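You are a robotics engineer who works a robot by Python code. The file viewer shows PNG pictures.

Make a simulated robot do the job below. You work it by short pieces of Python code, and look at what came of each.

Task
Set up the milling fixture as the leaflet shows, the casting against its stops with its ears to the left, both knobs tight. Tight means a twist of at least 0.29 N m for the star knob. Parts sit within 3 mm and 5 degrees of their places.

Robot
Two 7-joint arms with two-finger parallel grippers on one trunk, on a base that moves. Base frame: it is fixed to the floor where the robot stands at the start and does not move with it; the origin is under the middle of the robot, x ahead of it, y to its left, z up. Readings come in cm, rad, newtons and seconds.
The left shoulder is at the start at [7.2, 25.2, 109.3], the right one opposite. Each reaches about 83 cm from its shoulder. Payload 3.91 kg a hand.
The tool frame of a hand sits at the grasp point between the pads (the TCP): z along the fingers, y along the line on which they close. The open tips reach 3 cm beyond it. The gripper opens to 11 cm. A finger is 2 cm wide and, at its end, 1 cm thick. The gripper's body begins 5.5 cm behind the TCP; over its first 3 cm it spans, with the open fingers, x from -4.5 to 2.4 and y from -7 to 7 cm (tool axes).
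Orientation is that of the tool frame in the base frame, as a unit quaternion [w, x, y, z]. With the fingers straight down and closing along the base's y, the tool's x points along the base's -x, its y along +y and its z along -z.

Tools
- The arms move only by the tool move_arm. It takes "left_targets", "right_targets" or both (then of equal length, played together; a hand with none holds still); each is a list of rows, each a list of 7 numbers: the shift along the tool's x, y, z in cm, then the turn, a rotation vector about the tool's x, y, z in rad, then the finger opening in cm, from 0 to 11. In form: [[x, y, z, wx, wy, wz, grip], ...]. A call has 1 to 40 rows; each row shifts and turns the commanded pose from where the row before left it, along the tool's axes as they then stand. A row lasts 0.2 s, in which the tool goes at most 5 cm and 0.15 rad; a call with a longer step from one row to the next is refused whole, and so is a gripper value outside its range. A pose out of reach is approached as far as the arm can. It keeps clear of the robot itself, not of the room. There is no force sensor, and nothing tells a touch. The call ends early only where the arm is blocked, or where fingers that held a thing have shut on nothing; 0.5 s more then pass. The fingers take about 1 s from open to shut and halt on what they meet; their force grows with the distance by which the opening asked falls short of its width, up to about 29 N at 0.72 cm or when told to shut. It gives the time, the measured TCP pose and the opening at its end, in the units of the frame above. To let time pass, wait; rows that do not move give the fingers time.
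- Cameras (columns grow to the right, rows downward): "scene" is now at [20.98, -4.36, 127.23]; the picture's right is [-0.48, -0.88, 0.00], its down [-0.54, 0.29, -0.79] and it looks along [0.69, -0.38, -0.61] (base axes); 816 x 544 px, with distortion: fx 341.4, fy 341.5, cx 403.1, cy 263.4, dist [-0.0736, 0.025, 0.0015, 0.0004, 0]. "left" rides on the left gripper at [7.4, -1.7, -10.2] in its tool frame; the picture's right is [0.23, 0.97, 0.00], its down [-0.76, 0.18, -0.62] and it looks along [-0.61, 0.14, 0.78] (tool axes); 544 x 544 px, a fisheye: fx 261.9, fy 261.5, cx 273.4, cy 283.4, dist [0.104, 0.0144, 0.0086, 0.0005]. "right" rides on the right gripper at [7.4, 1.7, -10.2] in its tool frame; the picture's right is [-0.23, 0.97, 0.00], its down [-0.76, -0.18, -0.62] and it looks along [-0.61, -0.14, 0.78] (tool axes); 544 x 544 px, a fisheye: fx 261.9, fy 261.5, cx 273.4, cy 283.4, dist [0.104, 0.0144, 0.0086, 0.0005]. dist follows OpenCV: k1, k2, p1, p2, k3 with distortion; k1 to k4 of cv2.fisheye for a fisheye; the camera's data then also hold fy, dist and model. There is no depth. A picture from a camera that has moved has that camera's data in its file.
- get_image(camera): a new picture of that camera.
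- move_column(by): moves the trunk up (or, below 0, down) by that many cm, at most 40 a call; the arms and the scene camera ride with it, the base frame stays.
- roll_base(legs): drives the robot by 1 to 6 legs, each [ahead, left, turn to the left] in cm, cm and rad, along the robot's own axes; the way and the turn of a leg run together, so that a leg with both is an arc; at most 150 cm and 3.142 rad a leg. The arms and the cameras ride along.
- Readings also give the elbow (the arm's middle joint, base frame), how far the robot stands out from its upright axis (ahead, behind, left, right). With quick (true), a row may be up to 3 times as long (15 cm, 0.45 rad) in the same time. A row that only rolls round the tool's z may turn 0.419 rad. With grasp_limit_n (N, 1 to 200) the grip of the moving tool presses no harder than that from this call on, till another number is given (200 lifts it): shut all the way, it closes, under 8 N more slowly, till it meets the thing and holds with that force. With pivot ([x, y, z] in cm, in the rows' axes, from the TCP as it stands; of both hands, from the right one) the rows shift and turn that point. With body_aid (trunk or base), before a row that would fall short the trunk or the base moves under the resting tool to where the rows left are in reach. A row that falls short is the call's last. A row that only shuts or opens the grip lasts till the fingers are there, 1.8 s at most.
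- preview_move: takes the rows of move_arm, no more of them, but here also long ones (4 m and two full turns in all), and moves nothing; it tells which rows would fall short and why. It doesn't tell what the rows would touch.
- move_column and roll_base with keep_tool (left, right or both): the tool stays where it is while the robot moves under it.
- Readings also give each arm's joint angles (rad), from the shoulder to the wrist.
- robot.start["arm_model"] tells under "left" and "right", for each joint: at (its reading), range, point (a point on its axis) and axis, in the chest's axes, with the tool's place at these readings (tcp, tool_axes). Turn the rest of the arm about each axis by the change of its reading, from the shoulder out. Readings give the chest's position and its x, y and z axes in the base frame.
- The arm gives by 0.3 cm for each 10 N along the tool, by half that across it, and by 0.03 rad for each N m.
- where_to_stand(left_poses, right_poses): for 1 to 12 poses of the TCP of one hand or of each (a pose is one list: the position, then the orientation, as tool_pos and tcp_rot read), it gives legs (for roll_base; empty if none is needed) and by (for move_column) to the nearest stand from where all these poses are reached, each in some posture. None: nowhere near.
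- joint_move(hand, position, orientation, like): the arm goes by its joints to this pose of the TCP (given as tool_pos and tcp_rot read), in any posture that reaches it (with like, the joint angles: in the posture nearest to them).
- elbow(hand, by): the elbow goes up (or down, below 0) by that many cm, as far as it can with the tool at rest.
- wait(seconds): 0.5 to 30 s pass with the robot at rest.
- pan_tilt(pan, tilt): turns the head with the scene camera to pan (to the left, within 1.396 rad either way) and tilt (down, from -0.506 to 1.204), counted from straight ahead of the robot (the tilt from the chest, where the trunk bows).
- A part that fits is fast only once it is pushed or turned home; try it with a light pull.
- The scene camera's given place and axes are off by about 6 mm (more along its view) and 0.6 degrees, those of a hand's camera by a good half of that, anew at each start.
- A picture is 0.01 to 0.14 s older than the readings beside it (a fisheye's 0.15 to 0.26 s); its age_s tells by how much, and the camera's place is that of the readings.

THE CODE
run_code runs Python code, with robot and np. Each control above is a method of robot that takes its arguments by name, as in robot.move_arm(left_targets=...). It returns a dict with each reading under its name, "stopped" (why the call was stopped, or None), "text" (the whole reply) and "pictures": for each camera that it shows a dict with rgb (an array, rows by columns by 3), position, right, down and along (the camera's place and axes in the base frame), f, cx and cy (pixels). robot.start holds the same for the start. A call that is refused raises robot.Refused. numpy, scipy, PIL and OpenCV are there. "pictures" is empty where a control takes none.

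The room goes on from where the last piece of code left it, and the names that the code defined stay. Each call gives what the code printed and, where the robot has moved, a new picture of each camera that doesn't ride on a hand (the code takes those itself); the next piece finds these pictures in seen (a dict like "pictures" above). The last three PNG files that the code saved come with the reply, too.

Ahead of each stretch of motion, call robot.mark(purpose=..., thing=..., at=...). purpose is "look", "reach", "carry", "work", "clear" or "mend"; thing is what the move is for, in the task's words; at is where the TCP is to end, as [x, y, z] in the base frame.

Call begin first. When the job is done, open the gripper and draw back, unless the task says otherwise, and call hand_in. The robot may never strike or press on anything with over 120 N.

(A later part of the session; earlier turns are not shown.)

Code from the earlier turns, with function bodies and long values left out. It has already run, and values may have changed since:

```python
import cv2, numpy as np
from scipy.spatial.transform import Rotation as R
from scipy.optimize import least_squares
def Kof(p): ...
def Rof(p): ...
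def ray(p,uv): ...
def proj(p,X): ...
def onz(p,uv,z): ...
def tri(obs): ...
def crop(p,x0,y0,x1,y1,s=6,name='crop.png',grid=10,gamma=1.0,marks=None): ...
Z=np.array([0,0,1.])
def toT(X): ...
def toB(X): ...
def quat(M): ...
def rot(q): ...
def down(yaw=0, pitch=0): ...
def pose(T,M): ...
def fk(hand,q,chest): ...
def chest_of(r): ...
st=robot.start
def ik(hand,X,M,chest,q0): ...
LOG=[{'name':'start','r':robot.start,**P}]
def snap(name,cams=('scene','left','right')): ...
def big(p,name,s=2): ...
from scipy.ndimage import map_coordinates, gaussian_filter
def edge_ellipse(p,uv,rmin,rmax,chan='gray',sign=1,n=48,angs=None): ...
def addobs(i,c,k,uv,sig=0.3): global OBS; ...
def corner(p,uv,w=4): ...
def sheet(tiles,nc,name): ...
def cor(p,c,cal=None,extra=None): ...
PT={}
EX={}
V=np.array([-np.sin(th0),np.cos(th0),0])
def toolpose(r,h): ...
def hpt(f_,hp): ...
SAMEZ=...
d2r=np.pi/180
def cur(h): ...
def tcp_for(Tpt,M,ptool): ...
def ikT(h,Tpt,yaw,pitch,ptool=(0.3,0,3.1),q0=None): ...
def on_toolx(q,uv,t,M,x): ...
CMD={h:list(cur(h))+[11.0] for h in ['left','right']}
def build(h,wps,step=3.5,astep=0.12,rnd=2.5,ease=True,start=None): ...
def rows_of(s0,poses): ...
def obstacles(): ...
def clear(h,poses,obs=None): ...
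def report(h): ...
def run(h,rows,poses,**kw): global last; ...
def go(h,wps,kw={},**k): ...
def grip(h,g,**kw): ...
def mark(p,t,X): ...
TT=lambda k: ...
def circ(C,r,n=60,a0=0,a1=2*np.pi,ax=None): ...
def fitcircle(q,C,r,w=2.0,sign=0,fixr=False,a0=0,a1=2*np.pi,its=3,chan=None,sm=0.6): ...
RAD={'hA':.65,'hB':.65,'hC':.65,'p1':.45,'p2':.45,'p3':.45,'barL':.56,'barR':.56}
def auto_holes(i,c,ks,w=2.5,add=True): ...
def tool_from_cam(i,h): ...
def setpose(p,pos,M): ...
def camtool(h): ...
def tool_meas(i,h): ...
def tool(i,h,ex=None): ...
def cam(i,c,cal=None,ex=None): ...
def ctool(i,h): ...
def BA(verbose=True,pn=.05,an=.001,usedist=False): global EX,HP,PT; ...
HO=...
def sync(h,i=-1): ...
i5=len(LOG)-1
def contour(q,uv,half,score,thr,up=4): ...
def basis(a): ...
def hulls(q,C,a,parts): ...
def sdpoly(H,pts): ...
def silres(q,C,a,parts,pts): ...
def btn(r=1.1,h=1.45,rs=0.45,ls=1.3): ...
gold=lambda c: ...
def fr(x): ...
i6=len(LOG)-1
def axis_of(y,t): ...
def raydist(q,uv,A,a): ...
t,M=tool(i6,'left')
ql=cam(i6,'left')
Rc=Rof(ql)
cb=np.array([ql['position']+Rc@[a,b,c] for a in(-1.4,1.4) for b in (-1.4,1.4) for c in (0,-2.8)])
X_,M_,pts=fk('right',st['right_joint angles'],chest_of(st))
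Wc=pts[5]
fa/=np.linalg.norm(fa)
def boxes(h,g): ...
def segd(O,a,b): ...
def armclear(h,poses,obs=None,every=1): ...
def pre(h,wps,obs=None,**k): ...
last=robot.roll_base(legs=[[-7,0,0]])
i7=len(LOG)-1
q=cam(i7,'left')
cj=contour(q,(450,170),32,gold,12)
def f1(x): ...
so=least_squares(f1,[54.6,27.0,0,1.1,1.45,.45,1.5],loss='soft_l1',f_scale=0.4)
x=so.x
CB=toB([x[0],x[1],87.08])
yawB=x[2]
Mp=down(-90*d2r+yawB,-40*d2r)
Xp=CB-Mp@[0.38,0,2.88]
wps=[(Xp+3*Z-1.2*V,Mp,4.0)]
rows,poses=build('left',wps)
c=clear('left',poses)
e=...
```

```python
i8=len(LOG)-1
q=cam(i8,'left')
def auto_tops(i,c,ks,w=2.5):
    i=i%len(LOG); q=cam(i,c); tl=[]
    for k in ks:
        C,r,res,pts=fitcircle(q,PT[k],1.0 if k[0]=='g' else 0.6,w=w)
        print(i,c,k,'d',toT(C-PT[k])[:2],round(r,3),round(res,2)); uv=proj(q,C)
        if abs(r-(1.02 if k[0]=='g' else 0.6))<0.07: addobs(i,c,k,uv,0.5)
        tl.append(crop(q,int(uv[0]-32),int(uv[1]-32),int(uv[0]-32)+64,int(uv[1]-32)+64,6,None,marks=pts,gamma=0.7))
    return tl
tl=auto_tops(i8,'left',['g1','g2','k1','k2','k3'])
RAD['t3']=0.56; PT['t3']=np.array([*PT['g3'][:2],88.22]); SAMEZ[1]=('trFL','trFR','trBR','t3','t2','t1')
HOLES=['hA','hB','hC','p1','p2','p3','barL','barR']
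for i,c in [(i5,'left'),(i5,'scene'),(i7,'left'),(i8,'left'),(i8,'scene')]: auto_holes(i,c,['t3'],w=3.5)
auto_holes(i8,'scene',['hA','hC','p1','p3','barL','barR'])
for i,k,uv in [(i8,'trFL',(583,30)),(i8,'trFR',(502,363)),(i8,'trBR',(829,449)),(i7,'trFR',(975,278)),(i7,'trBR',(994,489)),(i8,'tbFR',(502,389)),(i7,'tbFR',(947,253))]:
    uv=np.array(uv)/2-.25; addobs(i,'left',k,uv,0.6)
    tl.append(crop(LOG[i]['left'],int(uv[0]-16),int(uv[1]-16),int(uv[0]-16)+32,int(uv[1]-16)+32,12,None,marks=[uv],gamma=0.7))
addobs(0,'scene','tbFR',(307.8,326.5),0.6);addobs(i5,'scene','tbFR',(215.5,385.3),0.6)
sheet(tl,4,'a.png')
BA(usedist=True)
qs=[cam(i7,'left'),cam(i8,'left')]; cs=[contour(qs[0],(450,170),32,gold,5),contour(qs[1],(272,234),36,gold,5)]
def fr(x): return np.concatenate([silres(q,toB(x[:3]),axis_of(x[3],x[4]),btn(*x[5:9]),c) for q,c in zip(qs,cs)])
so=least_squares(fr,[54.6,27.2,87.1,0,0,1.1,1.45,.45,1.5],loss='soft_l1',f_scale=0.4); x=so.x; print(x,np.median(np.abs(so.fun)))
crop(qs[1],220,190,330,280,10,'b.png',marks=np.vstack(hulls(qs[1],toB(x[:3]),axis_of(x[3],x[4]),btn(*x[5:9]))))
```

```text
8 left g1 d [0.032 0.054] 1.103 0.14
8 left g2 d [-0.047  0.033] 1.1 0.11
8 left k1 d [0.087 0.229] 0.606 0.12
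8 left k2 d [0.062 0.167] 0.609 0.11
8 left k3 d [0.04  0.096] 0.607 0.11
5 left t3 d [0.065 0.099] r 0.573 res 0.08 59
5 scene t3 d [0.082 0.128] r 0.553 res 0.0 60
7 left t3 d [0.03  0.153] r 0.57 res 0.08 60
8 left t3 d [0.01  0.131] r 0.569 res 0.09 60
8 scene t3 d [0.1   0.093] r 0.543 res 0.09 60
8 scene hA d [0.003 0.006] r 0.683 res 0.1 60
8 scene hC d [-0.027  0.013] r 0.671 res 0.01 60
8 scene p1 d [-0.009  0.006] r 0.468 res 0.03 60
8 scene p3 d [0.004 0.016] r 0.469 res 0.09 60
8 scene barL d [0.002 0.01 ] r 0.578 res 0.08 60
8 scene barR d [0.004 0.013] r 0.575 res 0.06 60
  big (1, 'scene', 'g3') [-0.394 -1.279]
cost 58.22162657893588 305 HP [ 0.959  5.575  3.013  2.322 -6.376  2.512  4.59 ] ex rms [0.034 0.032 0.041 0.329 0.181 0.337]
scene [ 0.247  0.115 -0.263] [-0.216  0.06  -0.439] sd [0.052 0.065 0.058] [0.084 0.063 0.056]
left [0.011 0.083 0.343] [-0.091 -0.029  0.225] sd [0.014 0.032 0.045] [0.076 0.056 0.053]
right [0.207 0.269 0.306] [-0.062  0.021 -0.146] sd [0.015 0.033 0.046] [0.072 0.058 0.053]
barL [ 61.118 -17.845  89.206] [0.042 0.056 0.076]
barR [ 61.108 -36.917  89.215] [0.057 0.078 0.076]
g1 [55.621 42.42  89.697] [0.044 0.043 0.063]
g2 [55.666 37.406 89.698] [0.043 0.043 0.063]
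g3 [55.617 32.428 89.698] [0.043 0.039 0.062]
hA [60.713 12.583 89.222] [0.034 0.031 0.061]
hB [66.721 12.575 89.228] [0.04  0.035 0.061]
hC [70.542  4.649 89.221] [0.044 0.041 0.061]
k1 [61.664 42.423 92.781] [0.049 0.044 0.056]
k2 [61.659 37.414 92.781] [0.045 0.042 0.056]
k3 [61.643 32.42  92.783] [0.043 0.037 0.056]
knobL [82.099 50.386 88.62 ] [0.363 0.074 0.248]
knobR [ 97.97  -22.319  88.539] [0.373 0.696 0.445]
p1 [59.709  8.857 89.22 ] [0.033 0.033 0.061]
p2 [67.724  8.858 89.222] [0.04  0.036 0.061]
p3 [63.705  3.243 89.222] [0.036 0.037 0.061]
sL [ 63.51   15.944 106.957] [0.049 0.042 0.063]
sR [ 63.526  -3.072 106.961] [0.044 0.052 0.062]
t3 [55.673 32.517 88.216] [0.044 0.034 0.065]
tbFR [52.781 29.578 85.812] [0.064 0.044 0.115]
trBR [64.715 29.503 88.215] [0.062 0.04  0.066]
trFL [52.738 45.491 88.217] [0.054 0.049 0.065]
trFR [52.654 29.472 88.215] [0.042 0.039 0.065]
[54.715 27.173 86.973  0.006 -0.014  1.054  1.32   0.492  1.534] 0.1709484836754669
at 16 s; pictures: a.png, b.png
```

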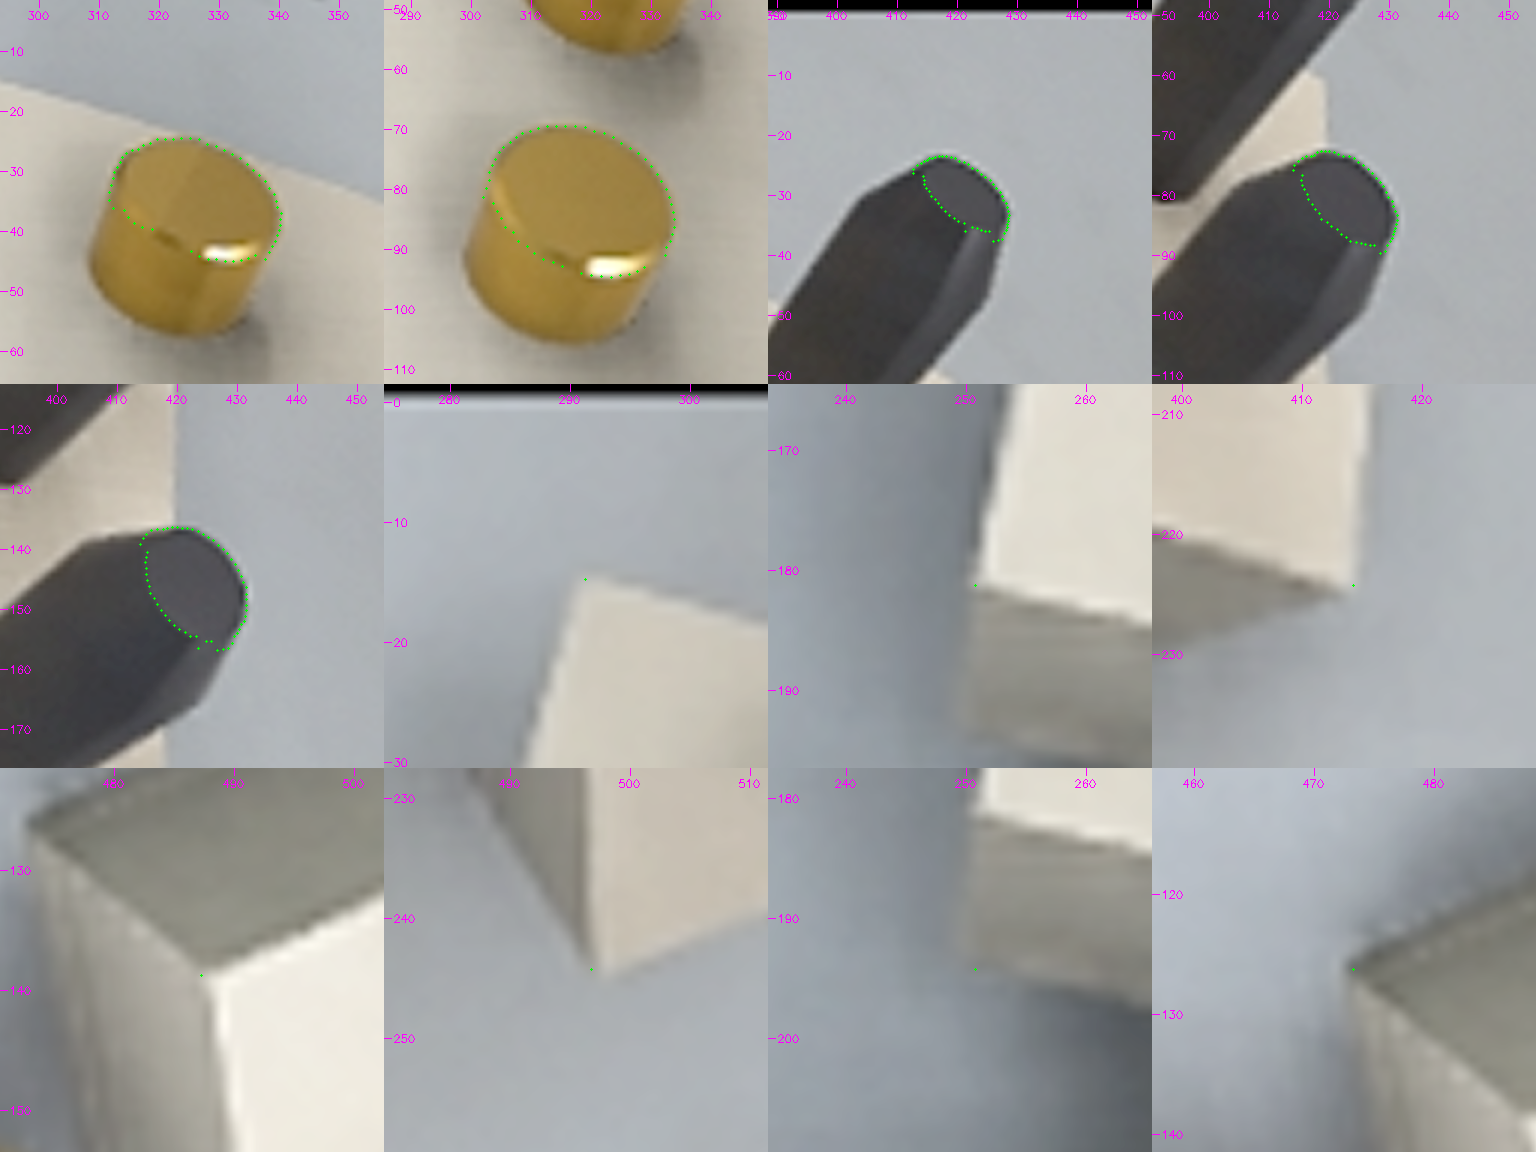

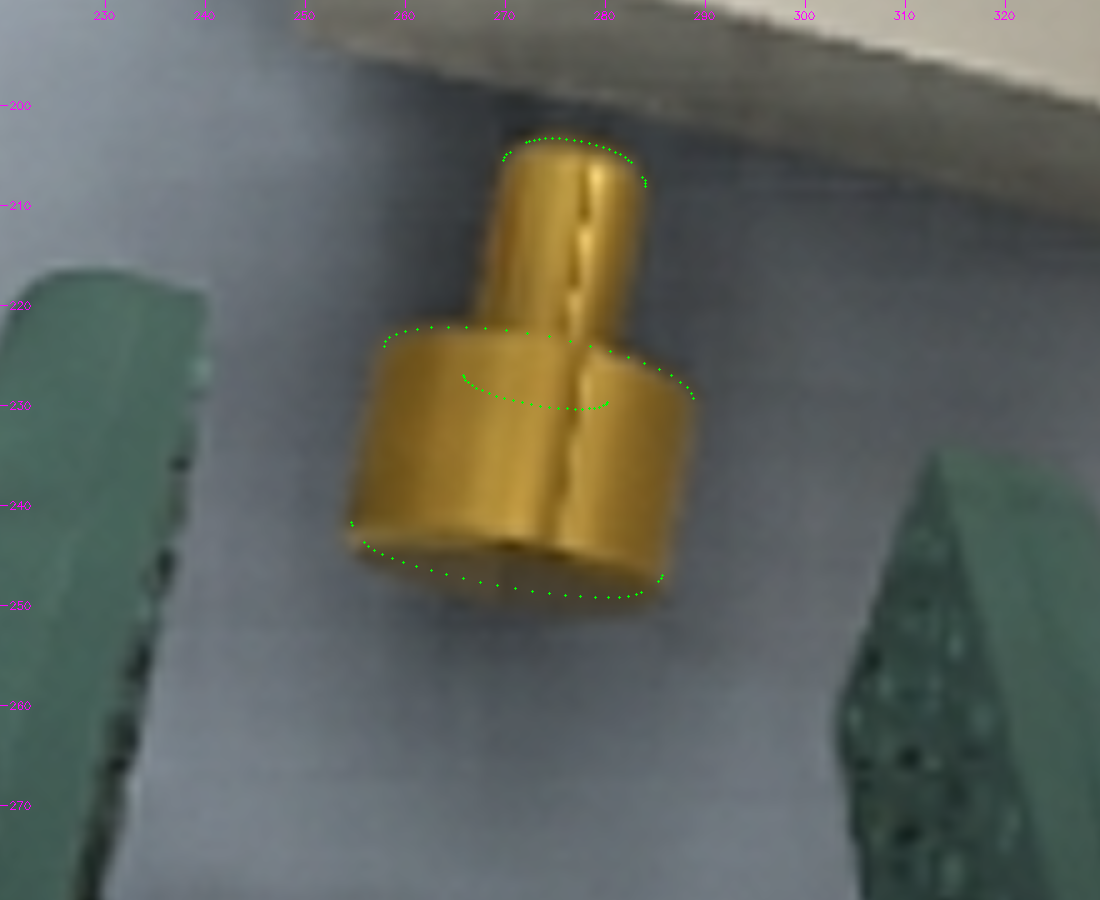

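```python
def sync(h,i=-1,k=1.0,kr=None):
    t,M=tool(i,h); kr=k if kr is None else kr
    CMD[h][0]=CMD[h][0]+k*(t-CMD[h][0]); CMD[h][1]=R.from_rotvec(kr*R.from_matrix(M@CMD[h][1].T).as_rotvec()).as_matrix()@CMD[h][1]
def state(h,i=-1):
    t,M=tool(i,h); print('est',toT(t),'est-cmd',toT(t-CMD[h][0]),1e3*toT(R.from_matrix(M@CMD[h][1].T).as_rotvec())); return t,M
BT=btn(1.1,1.4,0.5,1.52)
CB=toB([54.72,27.17,86.92]); yawB=0.005; aB=axis_of(yawB,0)
Mp=down(-90*d2r+yawB,-40*d2r); Xp=CB-Mp@[0.28,0,2.8]
state('left'); sync('left',k=0.6)
go('left',[(Xp,Mp,3.4)],step=1.5)
e=snap('at fallen',('scene','left')); t,M=state('left')
q=cam(-1,'left'); cj=contour(q,(272,234),40,gold,2)
def f1(x): return silres(q,toB([x[0],x[1],86.92]),axis_of(x[2],0),BT,cj)
so=least_squares(f1,[54.7,27.2,0],loss='soft_l1',f_scale=0.4); x=so.x; print(x,np.median(np.abs(so.fun)),'in tool',(toB([x[0],x[1],86.92])-t)@M)
crop(q,220,190,330,280,10,'b.png',marks=np.vstack(hulls(q,toB([x[0],x[1],86.92]),axis_of(x[2],0),BT)))
```

```text
est [54.62  23.737 91.93 ] est-cmd [-0.028 -0.066 -0.111] [ 1.381  2.91  -2.161]
left t 17.6 tcp(T) [54.779 25.233 89.   ] err [0.049 0.078 0.115] rot err mrad [-0.584 -0.768  1.365] gap 3.34 stopped None q [2.436, 0.298, -2.11, 2.014, 1.724, -1.747, 0.033]
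   >> left joints allow a turn about the tool's z of: [2.967, -3.142]
est [54.818 25.23  88.982] est-cmd [0.088 0.075 0.097] [-0.279 -0.096 -0.031]
[54.687 27.354  0.002] 0.3121609477557996 in tool [ 0.303 -0.121  2.945]
at 18 s; pictures: scene, b.png
```

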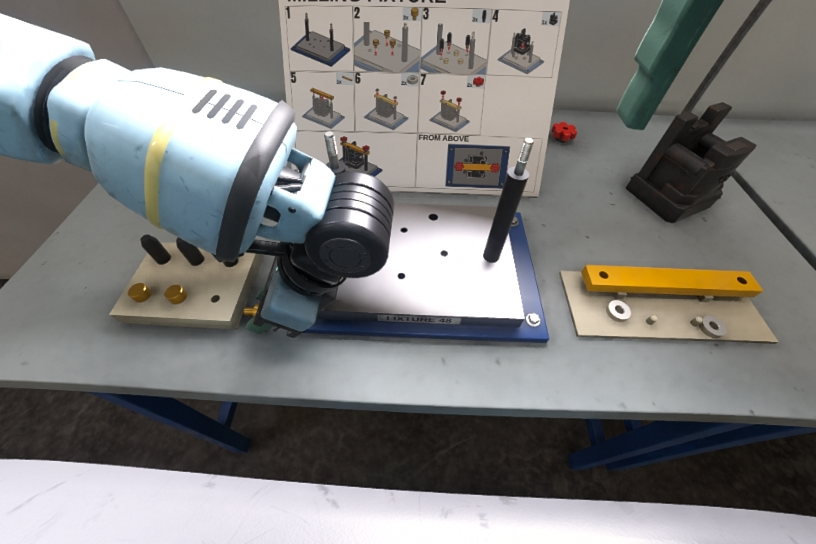

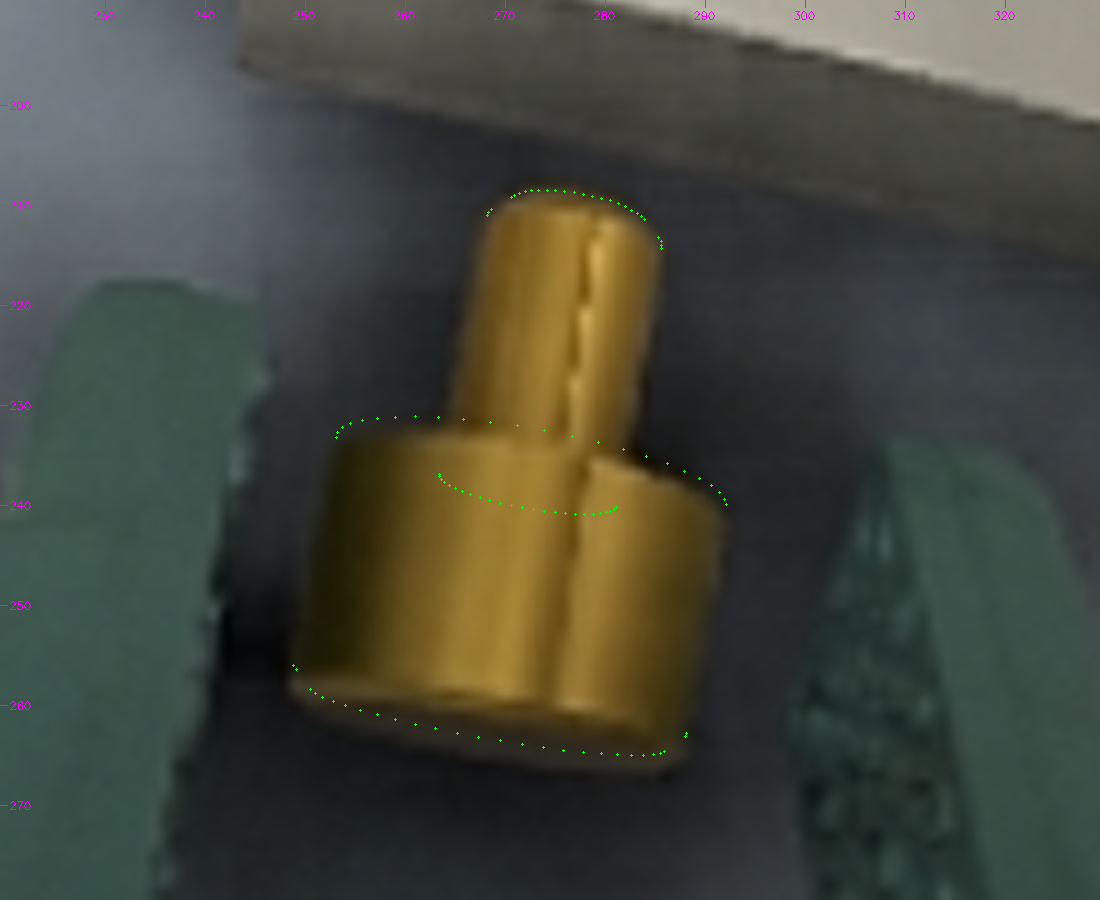

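```python
BT=btn(1.1,1.4,0.5,1.6)
Xg=CMD['left'][0]+toB([-0.12,0.02,-0.08])
poses=[(Xg,Mp,2.9),(Xg,Mp,0.0)]
run('left',rows_of(CMD['left'],poses),poses,grasp_limit_n=15)
ea=snap('closed',('left',)); state('left')
go('left',[(Xg+2.5*Z,Mp,0)],step=1.2)
eb=snap('lifted',('scene','left')); state('left')
sheet([crop(e_['left'],230,195,320,280,9,None,gamma=0.7) for e_ in (ea,eb)],2,'a.png')
```

```text
left t 18.9 tcp(T) [54.756 25.329 88.89 ] err [0.146 0.154 0.085] rot err mrad [ 1.405 -0.982 -0.623] gap 2.09 stopped None q [2.436, 0.3, -2.112, 2.019, 1.724, -1.747, 0.038]
   >> left joints allow a turn about the tool's z of: [2.967, -3.142]
est [54.726 25.278 88.94 ] est-cmd [0.116 0.103 0.135] [ 1.495 -1.027  0.148]
left t 20.1 tcp(T) [54.67 25.49 91.37] err [0.06  0.315 0.065] rot err mrad [-0.283 -0.154 -0.318] gap 2.09 stopped None q [2.48, 0.323, -2.077, 2.037, 1.763, -1.782, 0.019]
   >> left joints allow a turn about the tool's z of: [2.967, -3.142]
est [54.621 25.428 91.354] est-cmd [0.011 0.253 0.049] [-0.103 -0.727 -0.584]
at 20 s; pictures: scene, a.png
```

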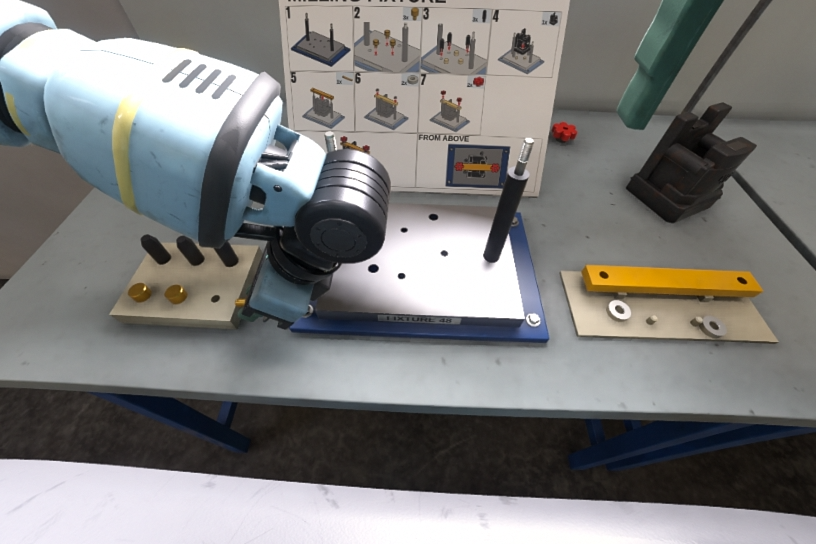

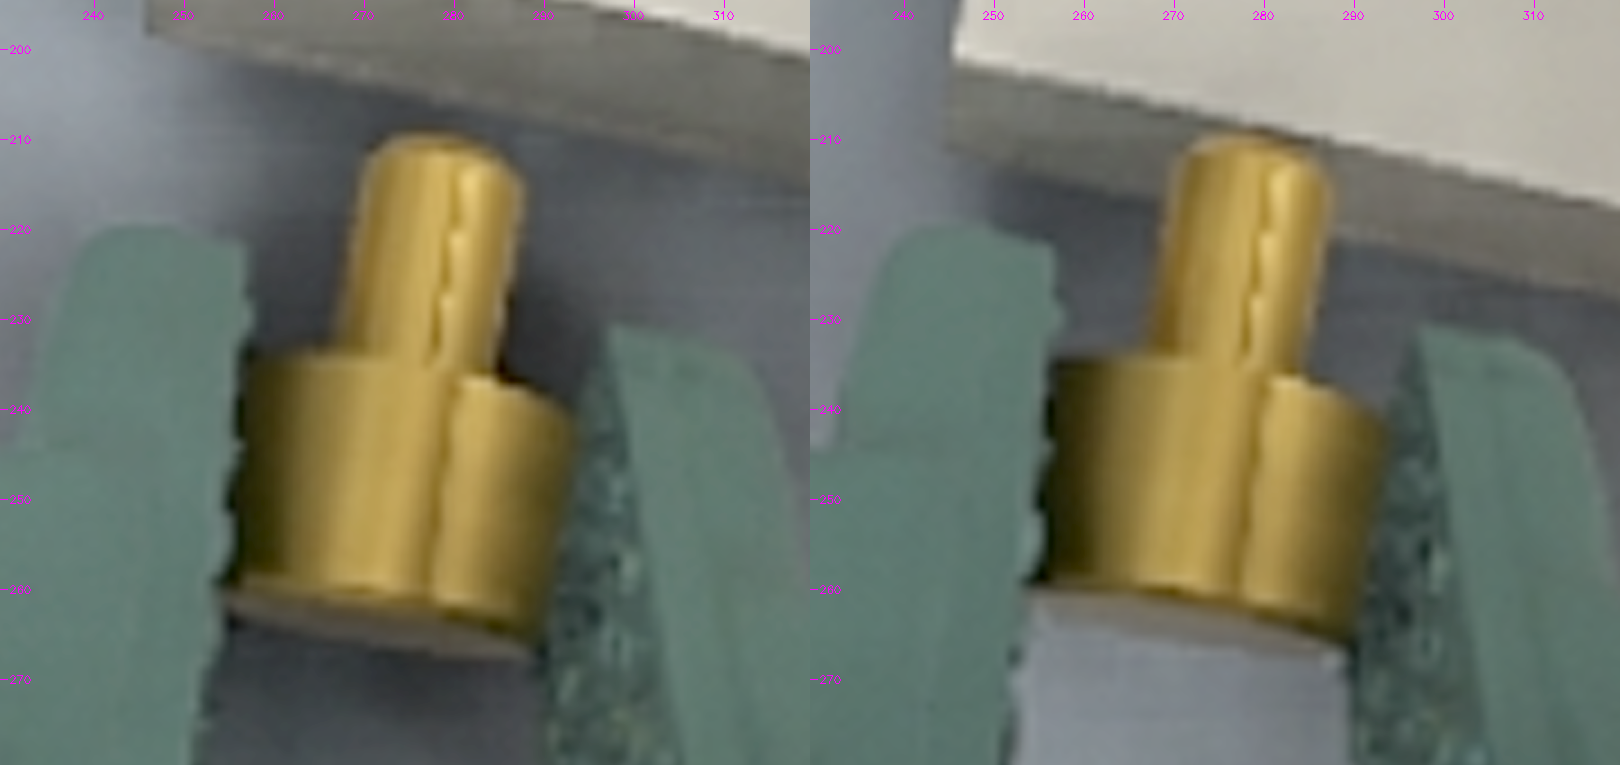

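```python
def boxpts(lo,hi): return np.array([[x,y,z] for x in (lo[0],hi[0]) for y in (lo[1],hi[1]) for z in np.linspace(lo[2],hi[2],4)])
def hull2(uv): return uv[cv2.convexHull(uv.astype(np.float32),returnPoints=False)[:,0]]
def hand_boxes(g):
    return [((-1,g/2+.05,0.8),(1,g/2+1.05,3.02)),((-1,-g/2-1.05,0.8),(1,-g/2-.05,3.02)),((-1,g/2+.05,-5.5),(1,g/2+1.55,0.9)),((-1,-g/2-1.55,-5.5),(1,-g/2-.05,0.9)),((-2.45,-5.5,-11),(2.35,5.5,-5.5)),((-4.5,-2,-10.5),(-2.4,2,-5.5)),((-3.3,-3.3,-23),(3.3,3.3,-11))]
def occluded(q,X,hand,pad=0.04):
    t,M,g=hand; o=(q['position']-t)@M; P_=(X-t)@M; d=P_-o; hid=np.zeros(len(X),bool)
    for lo,hi in hand_boxes(g):
        with np.errstate(divide='ignore',invalid='ignore'):
            t1=(np.array(lo)-pad-o)/d; t2=(np.array(hi)+pad-o)/d
        tn=np.minimum(t1,t2).max(1); tf=np.maximum(t1,t2).min(1)
        hid|=(tn<tf)&(tn<1)&(tf>0)
    return hid
def sil_samples(q,C,a,parts,hand=None,ds=1.5):
    ax=basis(a); a=a/np.linalg.norm(a); Hs=hulls(q,C,a,parts); out=[]
    for j,part in enumerate(parts):
        X=np.vstack([circ(C+s*a,r,48,ax=ax) for s,r in part]); uv=proj(q,X)
        idx=cv2.convexHull(uv.astype(np.float32),returnPoints=False)[:,0]; idx=np.r_[idx,idx[0]]
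        L_=np.r_[0,np.cumsum(np.linalg.norm(np.diff(uv[idx],axis=0),axis=1))]; s=np.arange(0,L_[-1],ds)
        f=lambda A,s:np.stack([np.interp(s%L_[-1],L_,A[idx,k]) for k in range(A.shape[1])],1)
        p=f(uv,s); X3=f(X,s); tg=f(uv,s+.7)-f(uv,s-.7); n=np.c_[tg[:,1],-tg[:,0]]; n/=np.linalg.norm(n,axis=1)[:,None]
        if ((p-p.mean(0))*n).sum()<0: n=-n
        ok=np.ones(len(p),bool)
        for k,H in enumerate(Hs):
            if k!=j: ok&=sdpoly(H,p)>1.5
        if hand is not None: ok&=~occluded(q,X3,hand)
        out.append((p[ok],n[ok]))
    return np.vstack([o[0] for o in out]),np.vstack([o[1] for o in out])
def edge_search(q,uv,nr,w,sm=0.6,minmag=0.4):
    im=q['rgb'].astype(float); s=np.arange(-w-1.5,w+1.51,0.1); xy=uv[:,None,:]+s[None,:,None]*nr[:,None,:]
    v=np.stack([map_coordinates(im[...,k],[xy[...,1],xy[...,0]],order=1,mode='nearest') for k in range(3)],-1)
    sc=np.linalg.norm(gaussian_filter(np.gradient(v,axis=1),(0,sm*10,0)),axis=2); sc[:,np.abs(s)>w]=-1
    j=sc.argmax(1); ok=(np.abs(s[j])<w-0.08)&(sc.max(1)>minmag)
    return (uv+s[j][:,None]*nr)[ok]
def fitrev(views,posef,x0,prior=None,ws=(2.5,1.5,1.2)):
    """views: [(cam,hand)], posef(x)->(C,a,parts)"""
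    x=np.array(x0,float)
    for w in ws:
        E=[edge_search(q,*sil_samples(q,*posef(x),hand=hd),w) for q,hd in views]
        def f(y):
            r=np.concatenate([silres(q,*posef(y),e) for (q,hd),e in zip(views,E) if len(e)])/0.4
            r=np.sign(r)*np.sqrt(np.log1p(r*r))
            return r if prior is None else np.r_[r,(y-np.array(x0))/np.array(prior)]
        so=least_squares(lambda y:f(y+x-1),np.ones(len(x)),diff_step=1e-4); x=so.x+x-1
    return x,E,float(np.median(np.abs(so.fun))*0.4)
def handof(i,h): i=i%len(LOG); return (*tool(i,h),LOG[i]['r'][h+'_finger_gap'])
q=cam(-2,'left'); hd=handof(-2,'left')
pf=lambda x:(toB([x[0],x[1],86.92]),axis_of(x[2],0),BT)
x,E,res=fitrev([(q,hd)],pf,[54.7,27.25,0]); t,M=tool(-2,'left')
pU=(pf(x)[0]-t)@M; aU=pf(x)[1]@M; print(x,res,pU,aU)
ct=ctool(-1,'left'); hd0=(np.zeros(3),np.eye(3),2.09)
pf2=lambda x:(x[:3],R.from_rotvec([0,x[3],0]).apply(aU)+[0,x[4],0],BT)
x2,E2,res=fitrev([(ct,hd0)],pf2,[*pU,0,0],prior=[.05,.05,.05,.03,.02]); print(x2,res)
sheet([crop(q,230,195,320,280,9,None,gamma=0.7,marks=sil_samples(q,*pf(x),hand=hd)[0]),crop(ct,230,195,320,280,9,None,gamma=0.7,marks=sil_samples(ct,*pf2(x2),hand=hd0)[0])],2,'a.png')
pU=x2[:3].copy()
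def wp(T,yaw,pitch,pt,g=0,sp=1.0):
    M=down(yaw*d2r,pitch*d2r); return (tcp_for(T,M,pt),M,g,sp)
sync('left',k=0.5)
hT=TT('p1')
wps=[wp([53.5,25.5,94.5],-88,-20,pU),wp([54,15,95],-60,25,pU),wp([57.5,9.8,93.5],-38,46,pU),wp(hT+[0,0,1.6+0.7],-35,50,pU,sp=0.7)]
pre('left',wps,rnd=2)
```

```text
[54.726 27.273  0.005] 0.10080033742568593 [0.225 0.009 2.83 ] [-0.765  0.    -0.644]
[ 0.235  0.015  2.818 -0.006  0.007] 0.1869060180769504
18 rows {'sL': (2.27, 0, 'body'), 'sR': (9.21, 17, 'fin'), 'leaf': (16.9, 17, 'fin')} forearm {'sL': (2.8, 0), 'sR': (12.7, 0), 'leaf': (24.8, 0)} [ 2.163  0.581 -1.768  2.399  0.607 -1.207  1.458]
every row is in reach
at 20 s; pictures: scene, a.png
```

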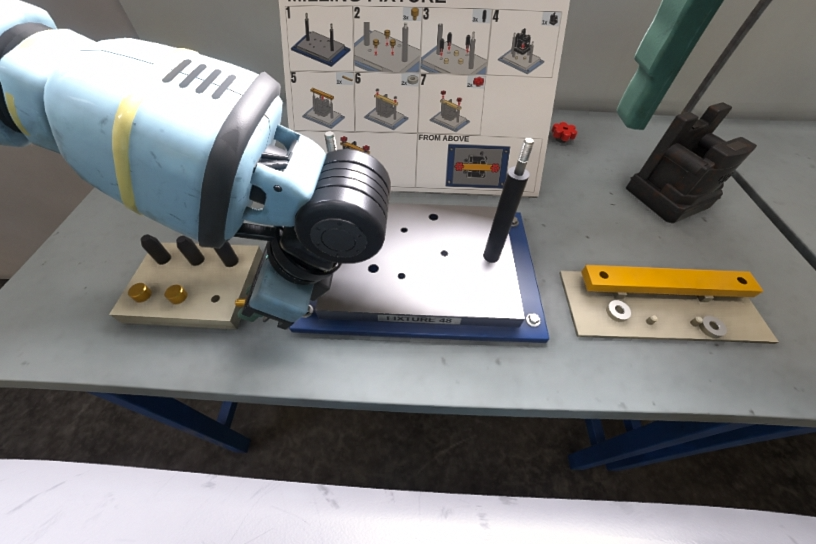

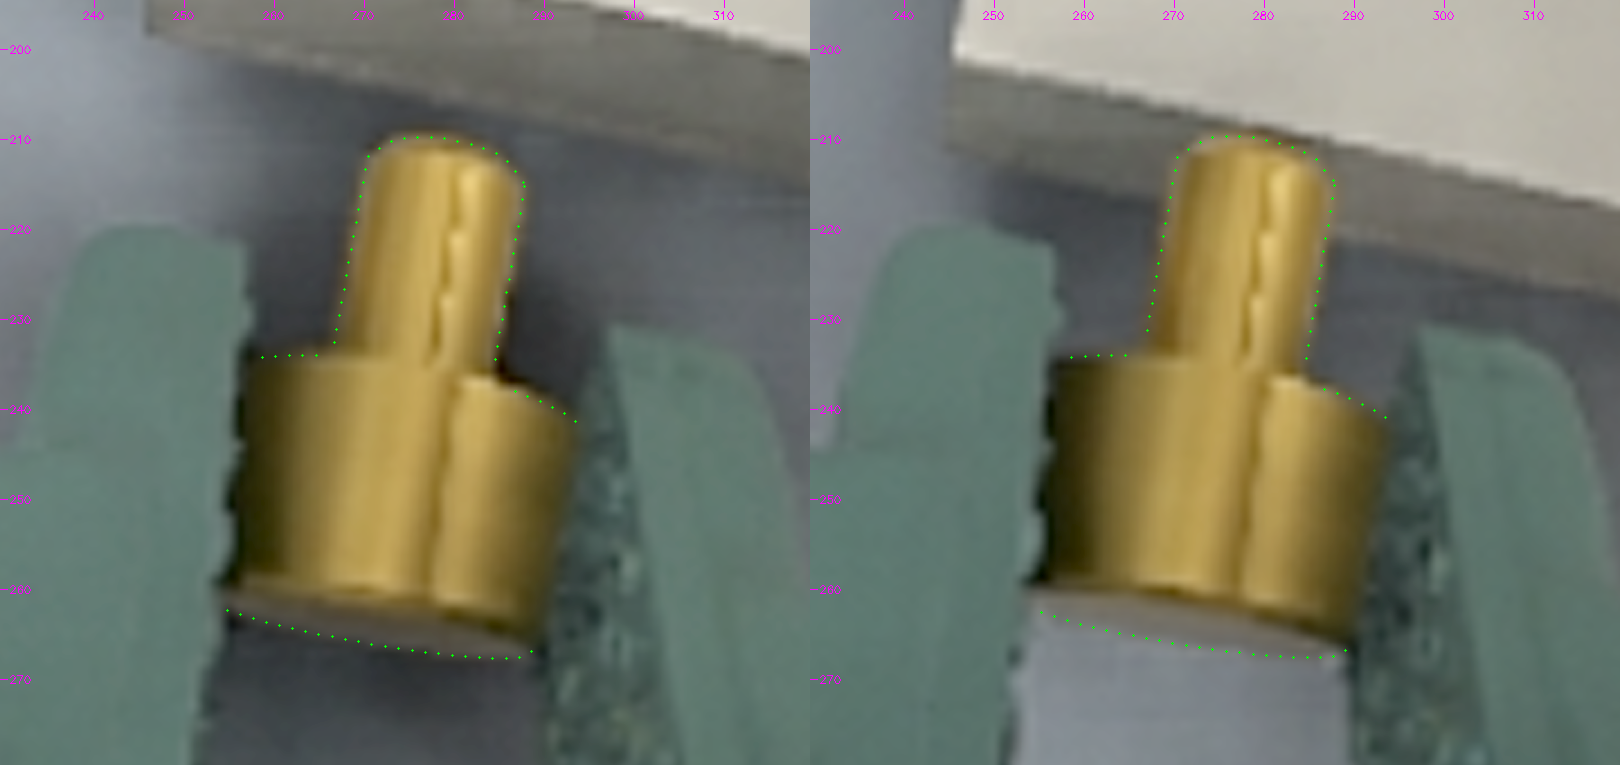

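```python
mark('carry','first rest button to the front small hole',wp(hT+[0,0,0.8],-35,50,pU)[0])
go('left',wps,rnd=2,step=3.0,astep=0.11)
e=snap('hover p1',('scene','left')); t,M=state('left')
big(e['left'],'left.png')
def show_peg(i,h,pU,aU,parts,hole,name='a.png',gam=0.8,r=0.5):
    t,M=tool(i,h); hd=handof(i,h); tl=[]
    for c,half in [(h,45),('scene',30)]:
        q=cam(i,c); ctr=proj(q,PT[hole]+1.5*Z).astype(int)
        mk=np.vstack([sil_samples(q,t+M@pU,M@aU,parts,hand=hd)[0],proj(q,circ(PT[hole],r,24))])
        tl.append(crop(q,ctr[0]-half,ctr[1]-half,ctr[0]+half,ctr[1]+half,360//half,None,gamma=gam,marks=mk))
    sheet(tl,2,name)
show_peg(-1,'left',pU,aU,BT,'p1')
```

```text
left t 24.6 tcp(T) [57.982 10.133 93.7  ] err [-0.073  0.137  0.188] rot err mrad [-2.72  -2.104 -0.21 ] gap 2.09 stopped None q [2.217, 0.576, -1.824, 2.402, 0.6, -1.175, 1.504]
   >> left joints allow a turn about the tool's z of: [5.411, -2.967]
est [58.046 10.1   93.701] est-cmd [-0.01   0.104  0.19 ] [-2.283 -3.315  0.16 ]
at 25 s; pictures: scene, left.png, a.png
```

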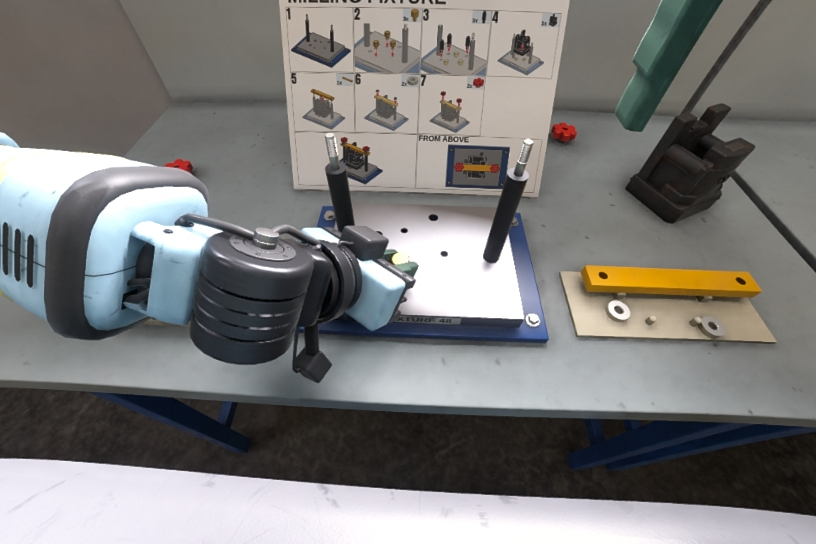

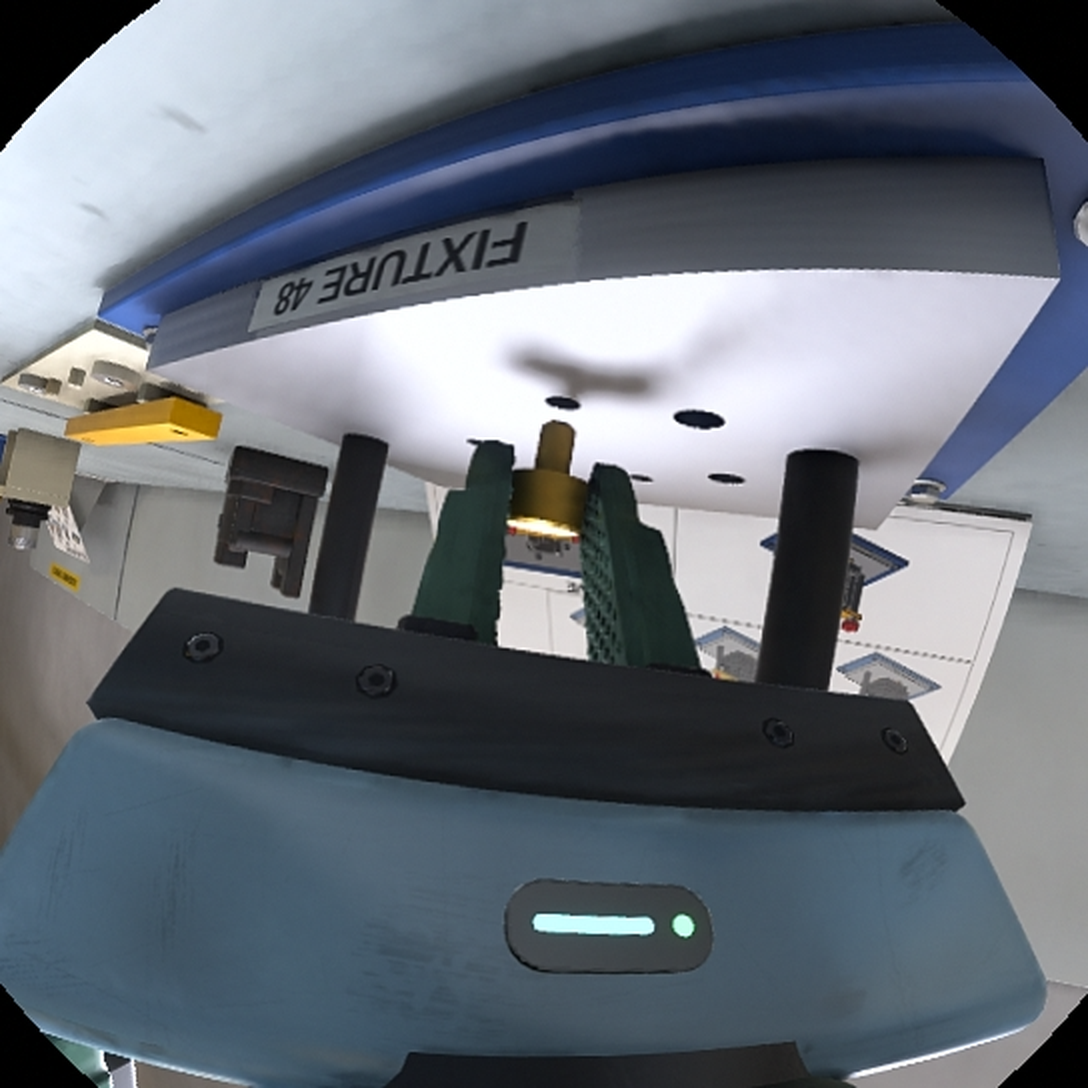

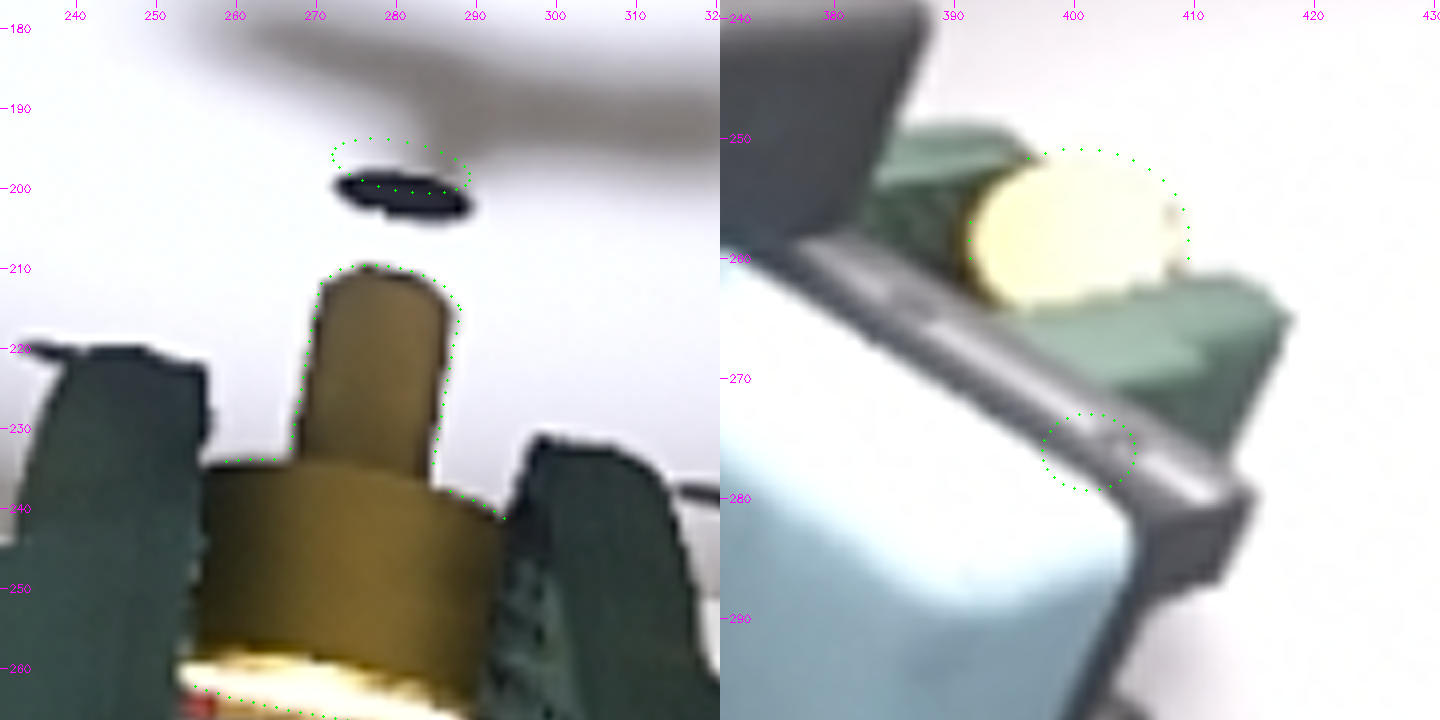

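```python
ih=len(LOG)-1
RAD.update({'p1':.48,'p2':.48,'p3':.48,'hA':.68,'hB':.68,'hC':.68})
def blob(p,uv,half=12):
    x0,y0=int(round(uv[0]))-half,int(round(uv[1]))-half
    g=p['rgb'][y0:y0+2*half+1,x0:x0+2*half+1,0].astype(float); bg=np.percentile(g,70); lo=np.percentile(g,2)
    m=(g<(bg+lo)/2).astype(np.uint8); n,lab=cv2.connectedComponents(m); ys,xs=np.nonzero(m); j=np.argmin((ys-half)**2+(xs-half)**2)
    mm=cv2.dilate((lab==lab[ys[j],xs[j]]).astype(np.uint8),np.ones((3,3),np.uint8))
    w=np.clip((bg*0.9-g)/(bg*0.9-lo-0.15*(bg-lo)),0,1)*mm; yy,xx=np.mgrid[:2*half+1,:2*half+1]
    return np.array([x0+(w*xx).sum()/w.sum(),y0+(w*yy).sum()/w.sum()])
def blob_obs(i,c,k,uv=None,sig=0.25,add=True):
    i=i%len(LOG); q=cam(i,c); ring=proj(q,circ(PT[k],RAD[k],48)); pc=proj(q,PT[k])
    off=np.array(cv2.fitEllipse(ring.astype(np.float32))[0])-pc
    b=blob(q,pc if uv is None else uv,int(np.ptp(ring,axis=0).max()/2+6))-off
    print(i,c,k,'px diff',b-pc)
    if add: addobs(i,c,k,b,sig)
    return b
for k,uv in {'p1':(562,402),'hA':(699,419),'hB':(725,478)}.items(): blob_obs(ih,'left',k,np.array(uv)/2)
for k in ['hA','hB','p2']: blob_obs(i7,'left',k,sig=0.4)
auto_holes(ih,'scene',['hC','p2','p3','barL','barR'])
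tl=[]
for i,c,k,uv in [(ih,'left','plFL',(1059,277)),(ih,'left','plFR',(146,371)),(2,'scene','plFL',(603,738)),(2,'scene','plFR',(1066,759)),(1,'scene','plFL',(440,995)),(1,'scene','plFR',(927,846)),(1,'right','plFR',(593,202)),(1,'right','plFL',(941,155)),(1,'left','plFL',(469,296)),(1,'left','plFR',(147,261)),(i5,'left','plFL',(646,296)),(i7,'left','plFL',(731,445))]:
    uv=np.array(uv)/2-.25; addobs(i,c,k,uv,0.6)
    tl.append(crop(LOG[i][c],int(uv[0]-16),int(uv[1]-16),int(uv[0]-16)+32,int(uv[1]-16)+32,10,None,marks=[uv],gamma=0.8,grid=5))
sheet(tl,4,'a.png')
HO.append(('scene',ih,'left',('f',-1,-1,2.09),(414.3,261.2),0.8))
BA(usedist=True)
for k,v in EX.items(): print(k,toT(v[:3]),toT(v[3:])*1e3)
show_peg(-1,'left',pU,aU,BT,'p1','b.png')
t,M=state('left'); print('tip-hole',toT(t+M@(pU-1.6*aU)-PT['p1']),'axis',toT(M@aU))
```

```text
12 left p1 px diff [ 4.015 -1.582]
12 left hA px diff [0.151 4.316]
12 left hB px diff [-0.118  3.77 ]
7 left hA px diff [-0.429  0.374]
7 left hB px diff [-0.232  0.368]
7 left p2 px diff [-0.437  0.411]
12 scene hC d [0.025 0.015] r 0.671 res 0.02 60
12 scene p2 d [0.029 0.008] r 0.468 res 0.01 60
12 scene p3 d [0.05 0.01] r 0.47 res 0.01 60
12 scene barL d [ 0.033 -0.022] r 0.578 res 0.08 60
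12 scene barR d [ 0.031 -0.053] r 0.579 res 0.07 60
  big (1, 'scene', 'g3') [-0.325 -1.29 ]
  big (12, 'left', 'p1') [-2.631  5.034]
  big (12, 'left', 'hB') [ 0.393 -0.825]
cost 133.32078061040184 345 HP [ 0.961  5.58   3.015  2.322 -6.38   2.516  4.596] ex rms [0.047 0.034 0.04  0.317 0.342 0.386]
scene [ 0.25   0.119 -0.272] [-0.204  0.047 -0.447] sd [0.05  0.064 0.054] [0.082 0.061 0.054]
left [0.008 0.085 0.327] [-0.075 -0.023  0.193] sd [0.014 0.031 0.039] [0.073 0.054 0.053]
right [0.205 0.271 0.295] [-0.051  0.042 -0.145] sd [0.015 0.032 0.042] [0.071 0.057 0.053]
barL [ 61.071 -17.776  89.3  ] [0.041 0.052 0.067]
barR [ 61.067 -36.811  89.307] [0.054 0.068 0.067]
g1 [55.601 42.422 89.728] [0.044 0.043 0.061]
g2 [55.647 37.407 89.728] [0.043 0.042 0.061]
g3 [55.599 32.43  89.729] [0.043 0.038 0.06 ]
hA [60.659 12.579 89.325] [0.032 0.03  0.051]
hB [66.656 12.578 89.33 ] [0.038 0.033 0.051]
hC [70.472  4.672 89.317] [0.042 0.038 0.052]
k1 [61.647 42.428 92.81 ] [0.048 0.043 0.054]
k2 [61.643 37.416 92.811] [0.045 0.041 0.054]
k3 [61.627 32.423 92.813] [0.043 0.036 0.054]
knobL [82.017 50.334 88.704] [0.363 0.074 0.246]
knobR [ 97.802 -22.212  88.668] [0.369 0.688 0.439]
p1 [59.67   8.878 89.294] [0.032 0.031 0.052]
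p2 [67.663  8.869 89.317] [0.038 0.034 0.051]
p3 [63.652  3.267 89.317] [0.034 0.035 0.051]
plFL [54.226 19.008 89.208] [0.045 0.033 0.062]
plFR [54.137 -5.973 89.308] [0.046 0.06  0.077]
sL [ 63.478  15.955 106.995] [0.048 0.042 0.057]
sR [ 63.497  -3.052 106.999] [0.043 0.05  0.057]
t3 [55.655 32.503 88.266] [0.043 0.034 0.061]
tbFR [52.769 29.569 85.859] [0.063 0.044 0.112]
trBR [64.686 29.498 88.265] [0.061 0.039 0.061]
trFL [52.72  45.476 88.267] [0.054 0.048 0.061]
trFR [52.64  29.46  88.265] [0.042 0.038 0.061]
(0, 'left') [ 0.005 -0.018  0.014] [-0.294 -0.31  -0.211]
(0, 'right') [-0.005 -0.006  0.012] [ 0.09  -0.05   0.515]
(0, 'scene') [-0.009  0.008 -0.019] [-0.292  0.095 -0.214]
(1, 'left') [0.004 0.004 0.044] [-0.014 -0.307 -1.01 ]
(1, 'right') [-0.032  0.032 -0.004] [0.375 0.638 0.226]
(1, 'scene') [ 0.007  0.048 -0.002] [-0.244 -0.267 -0.082]
(2, 'left') [-0.034  0.014  0.066] [ 0.313 -0.018 -0.348]
(2, 'scene') [ 0.035 -0.026  0.027] [0.241 0.644 0.296]
(5, 'left') [-0.001 -0.006  0.023] [0.143 0.027 0.228]
(5, 'scene') [ 0.006 -0.025 -0.004] [ 0.003 -0.109  0.228]
(7, 'left') [ 0.132  0.011 -0.068] [ 0.068 -0.02  -0.115]
(7, 'right') [ 0.054 -0.019 -0.05 ] [-0.202 -0.404 -0.596]
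(7, 'scene') [-0.014 -0.004  0.009] [ 0.016 -0.231 -0.277]
(8, 'left') [ 0.041  0.001 -0.07 ] [-0.544 -0.063  0.156]
(8, 'scene') [-0.016 -0.005  0.012] [ 0.002 -0.17   0.275]
(12, 'left') [-0.153 -0.035 -0.081] [-0.651  0.991  0.493]
(12, 'scene') [ 0.003 -0.009 -0.025] [0.208 0.006 0.031]
est [57.893 10.065 93.621] est-cmd [-0.162  0.069  0.109] [-2.933 -2.324  0.656]
tip-hole [-0.113  0.037  0.742] axis [-0.003  0.004  1.   ]
at 25 s; pictures: a.png, b.png
```

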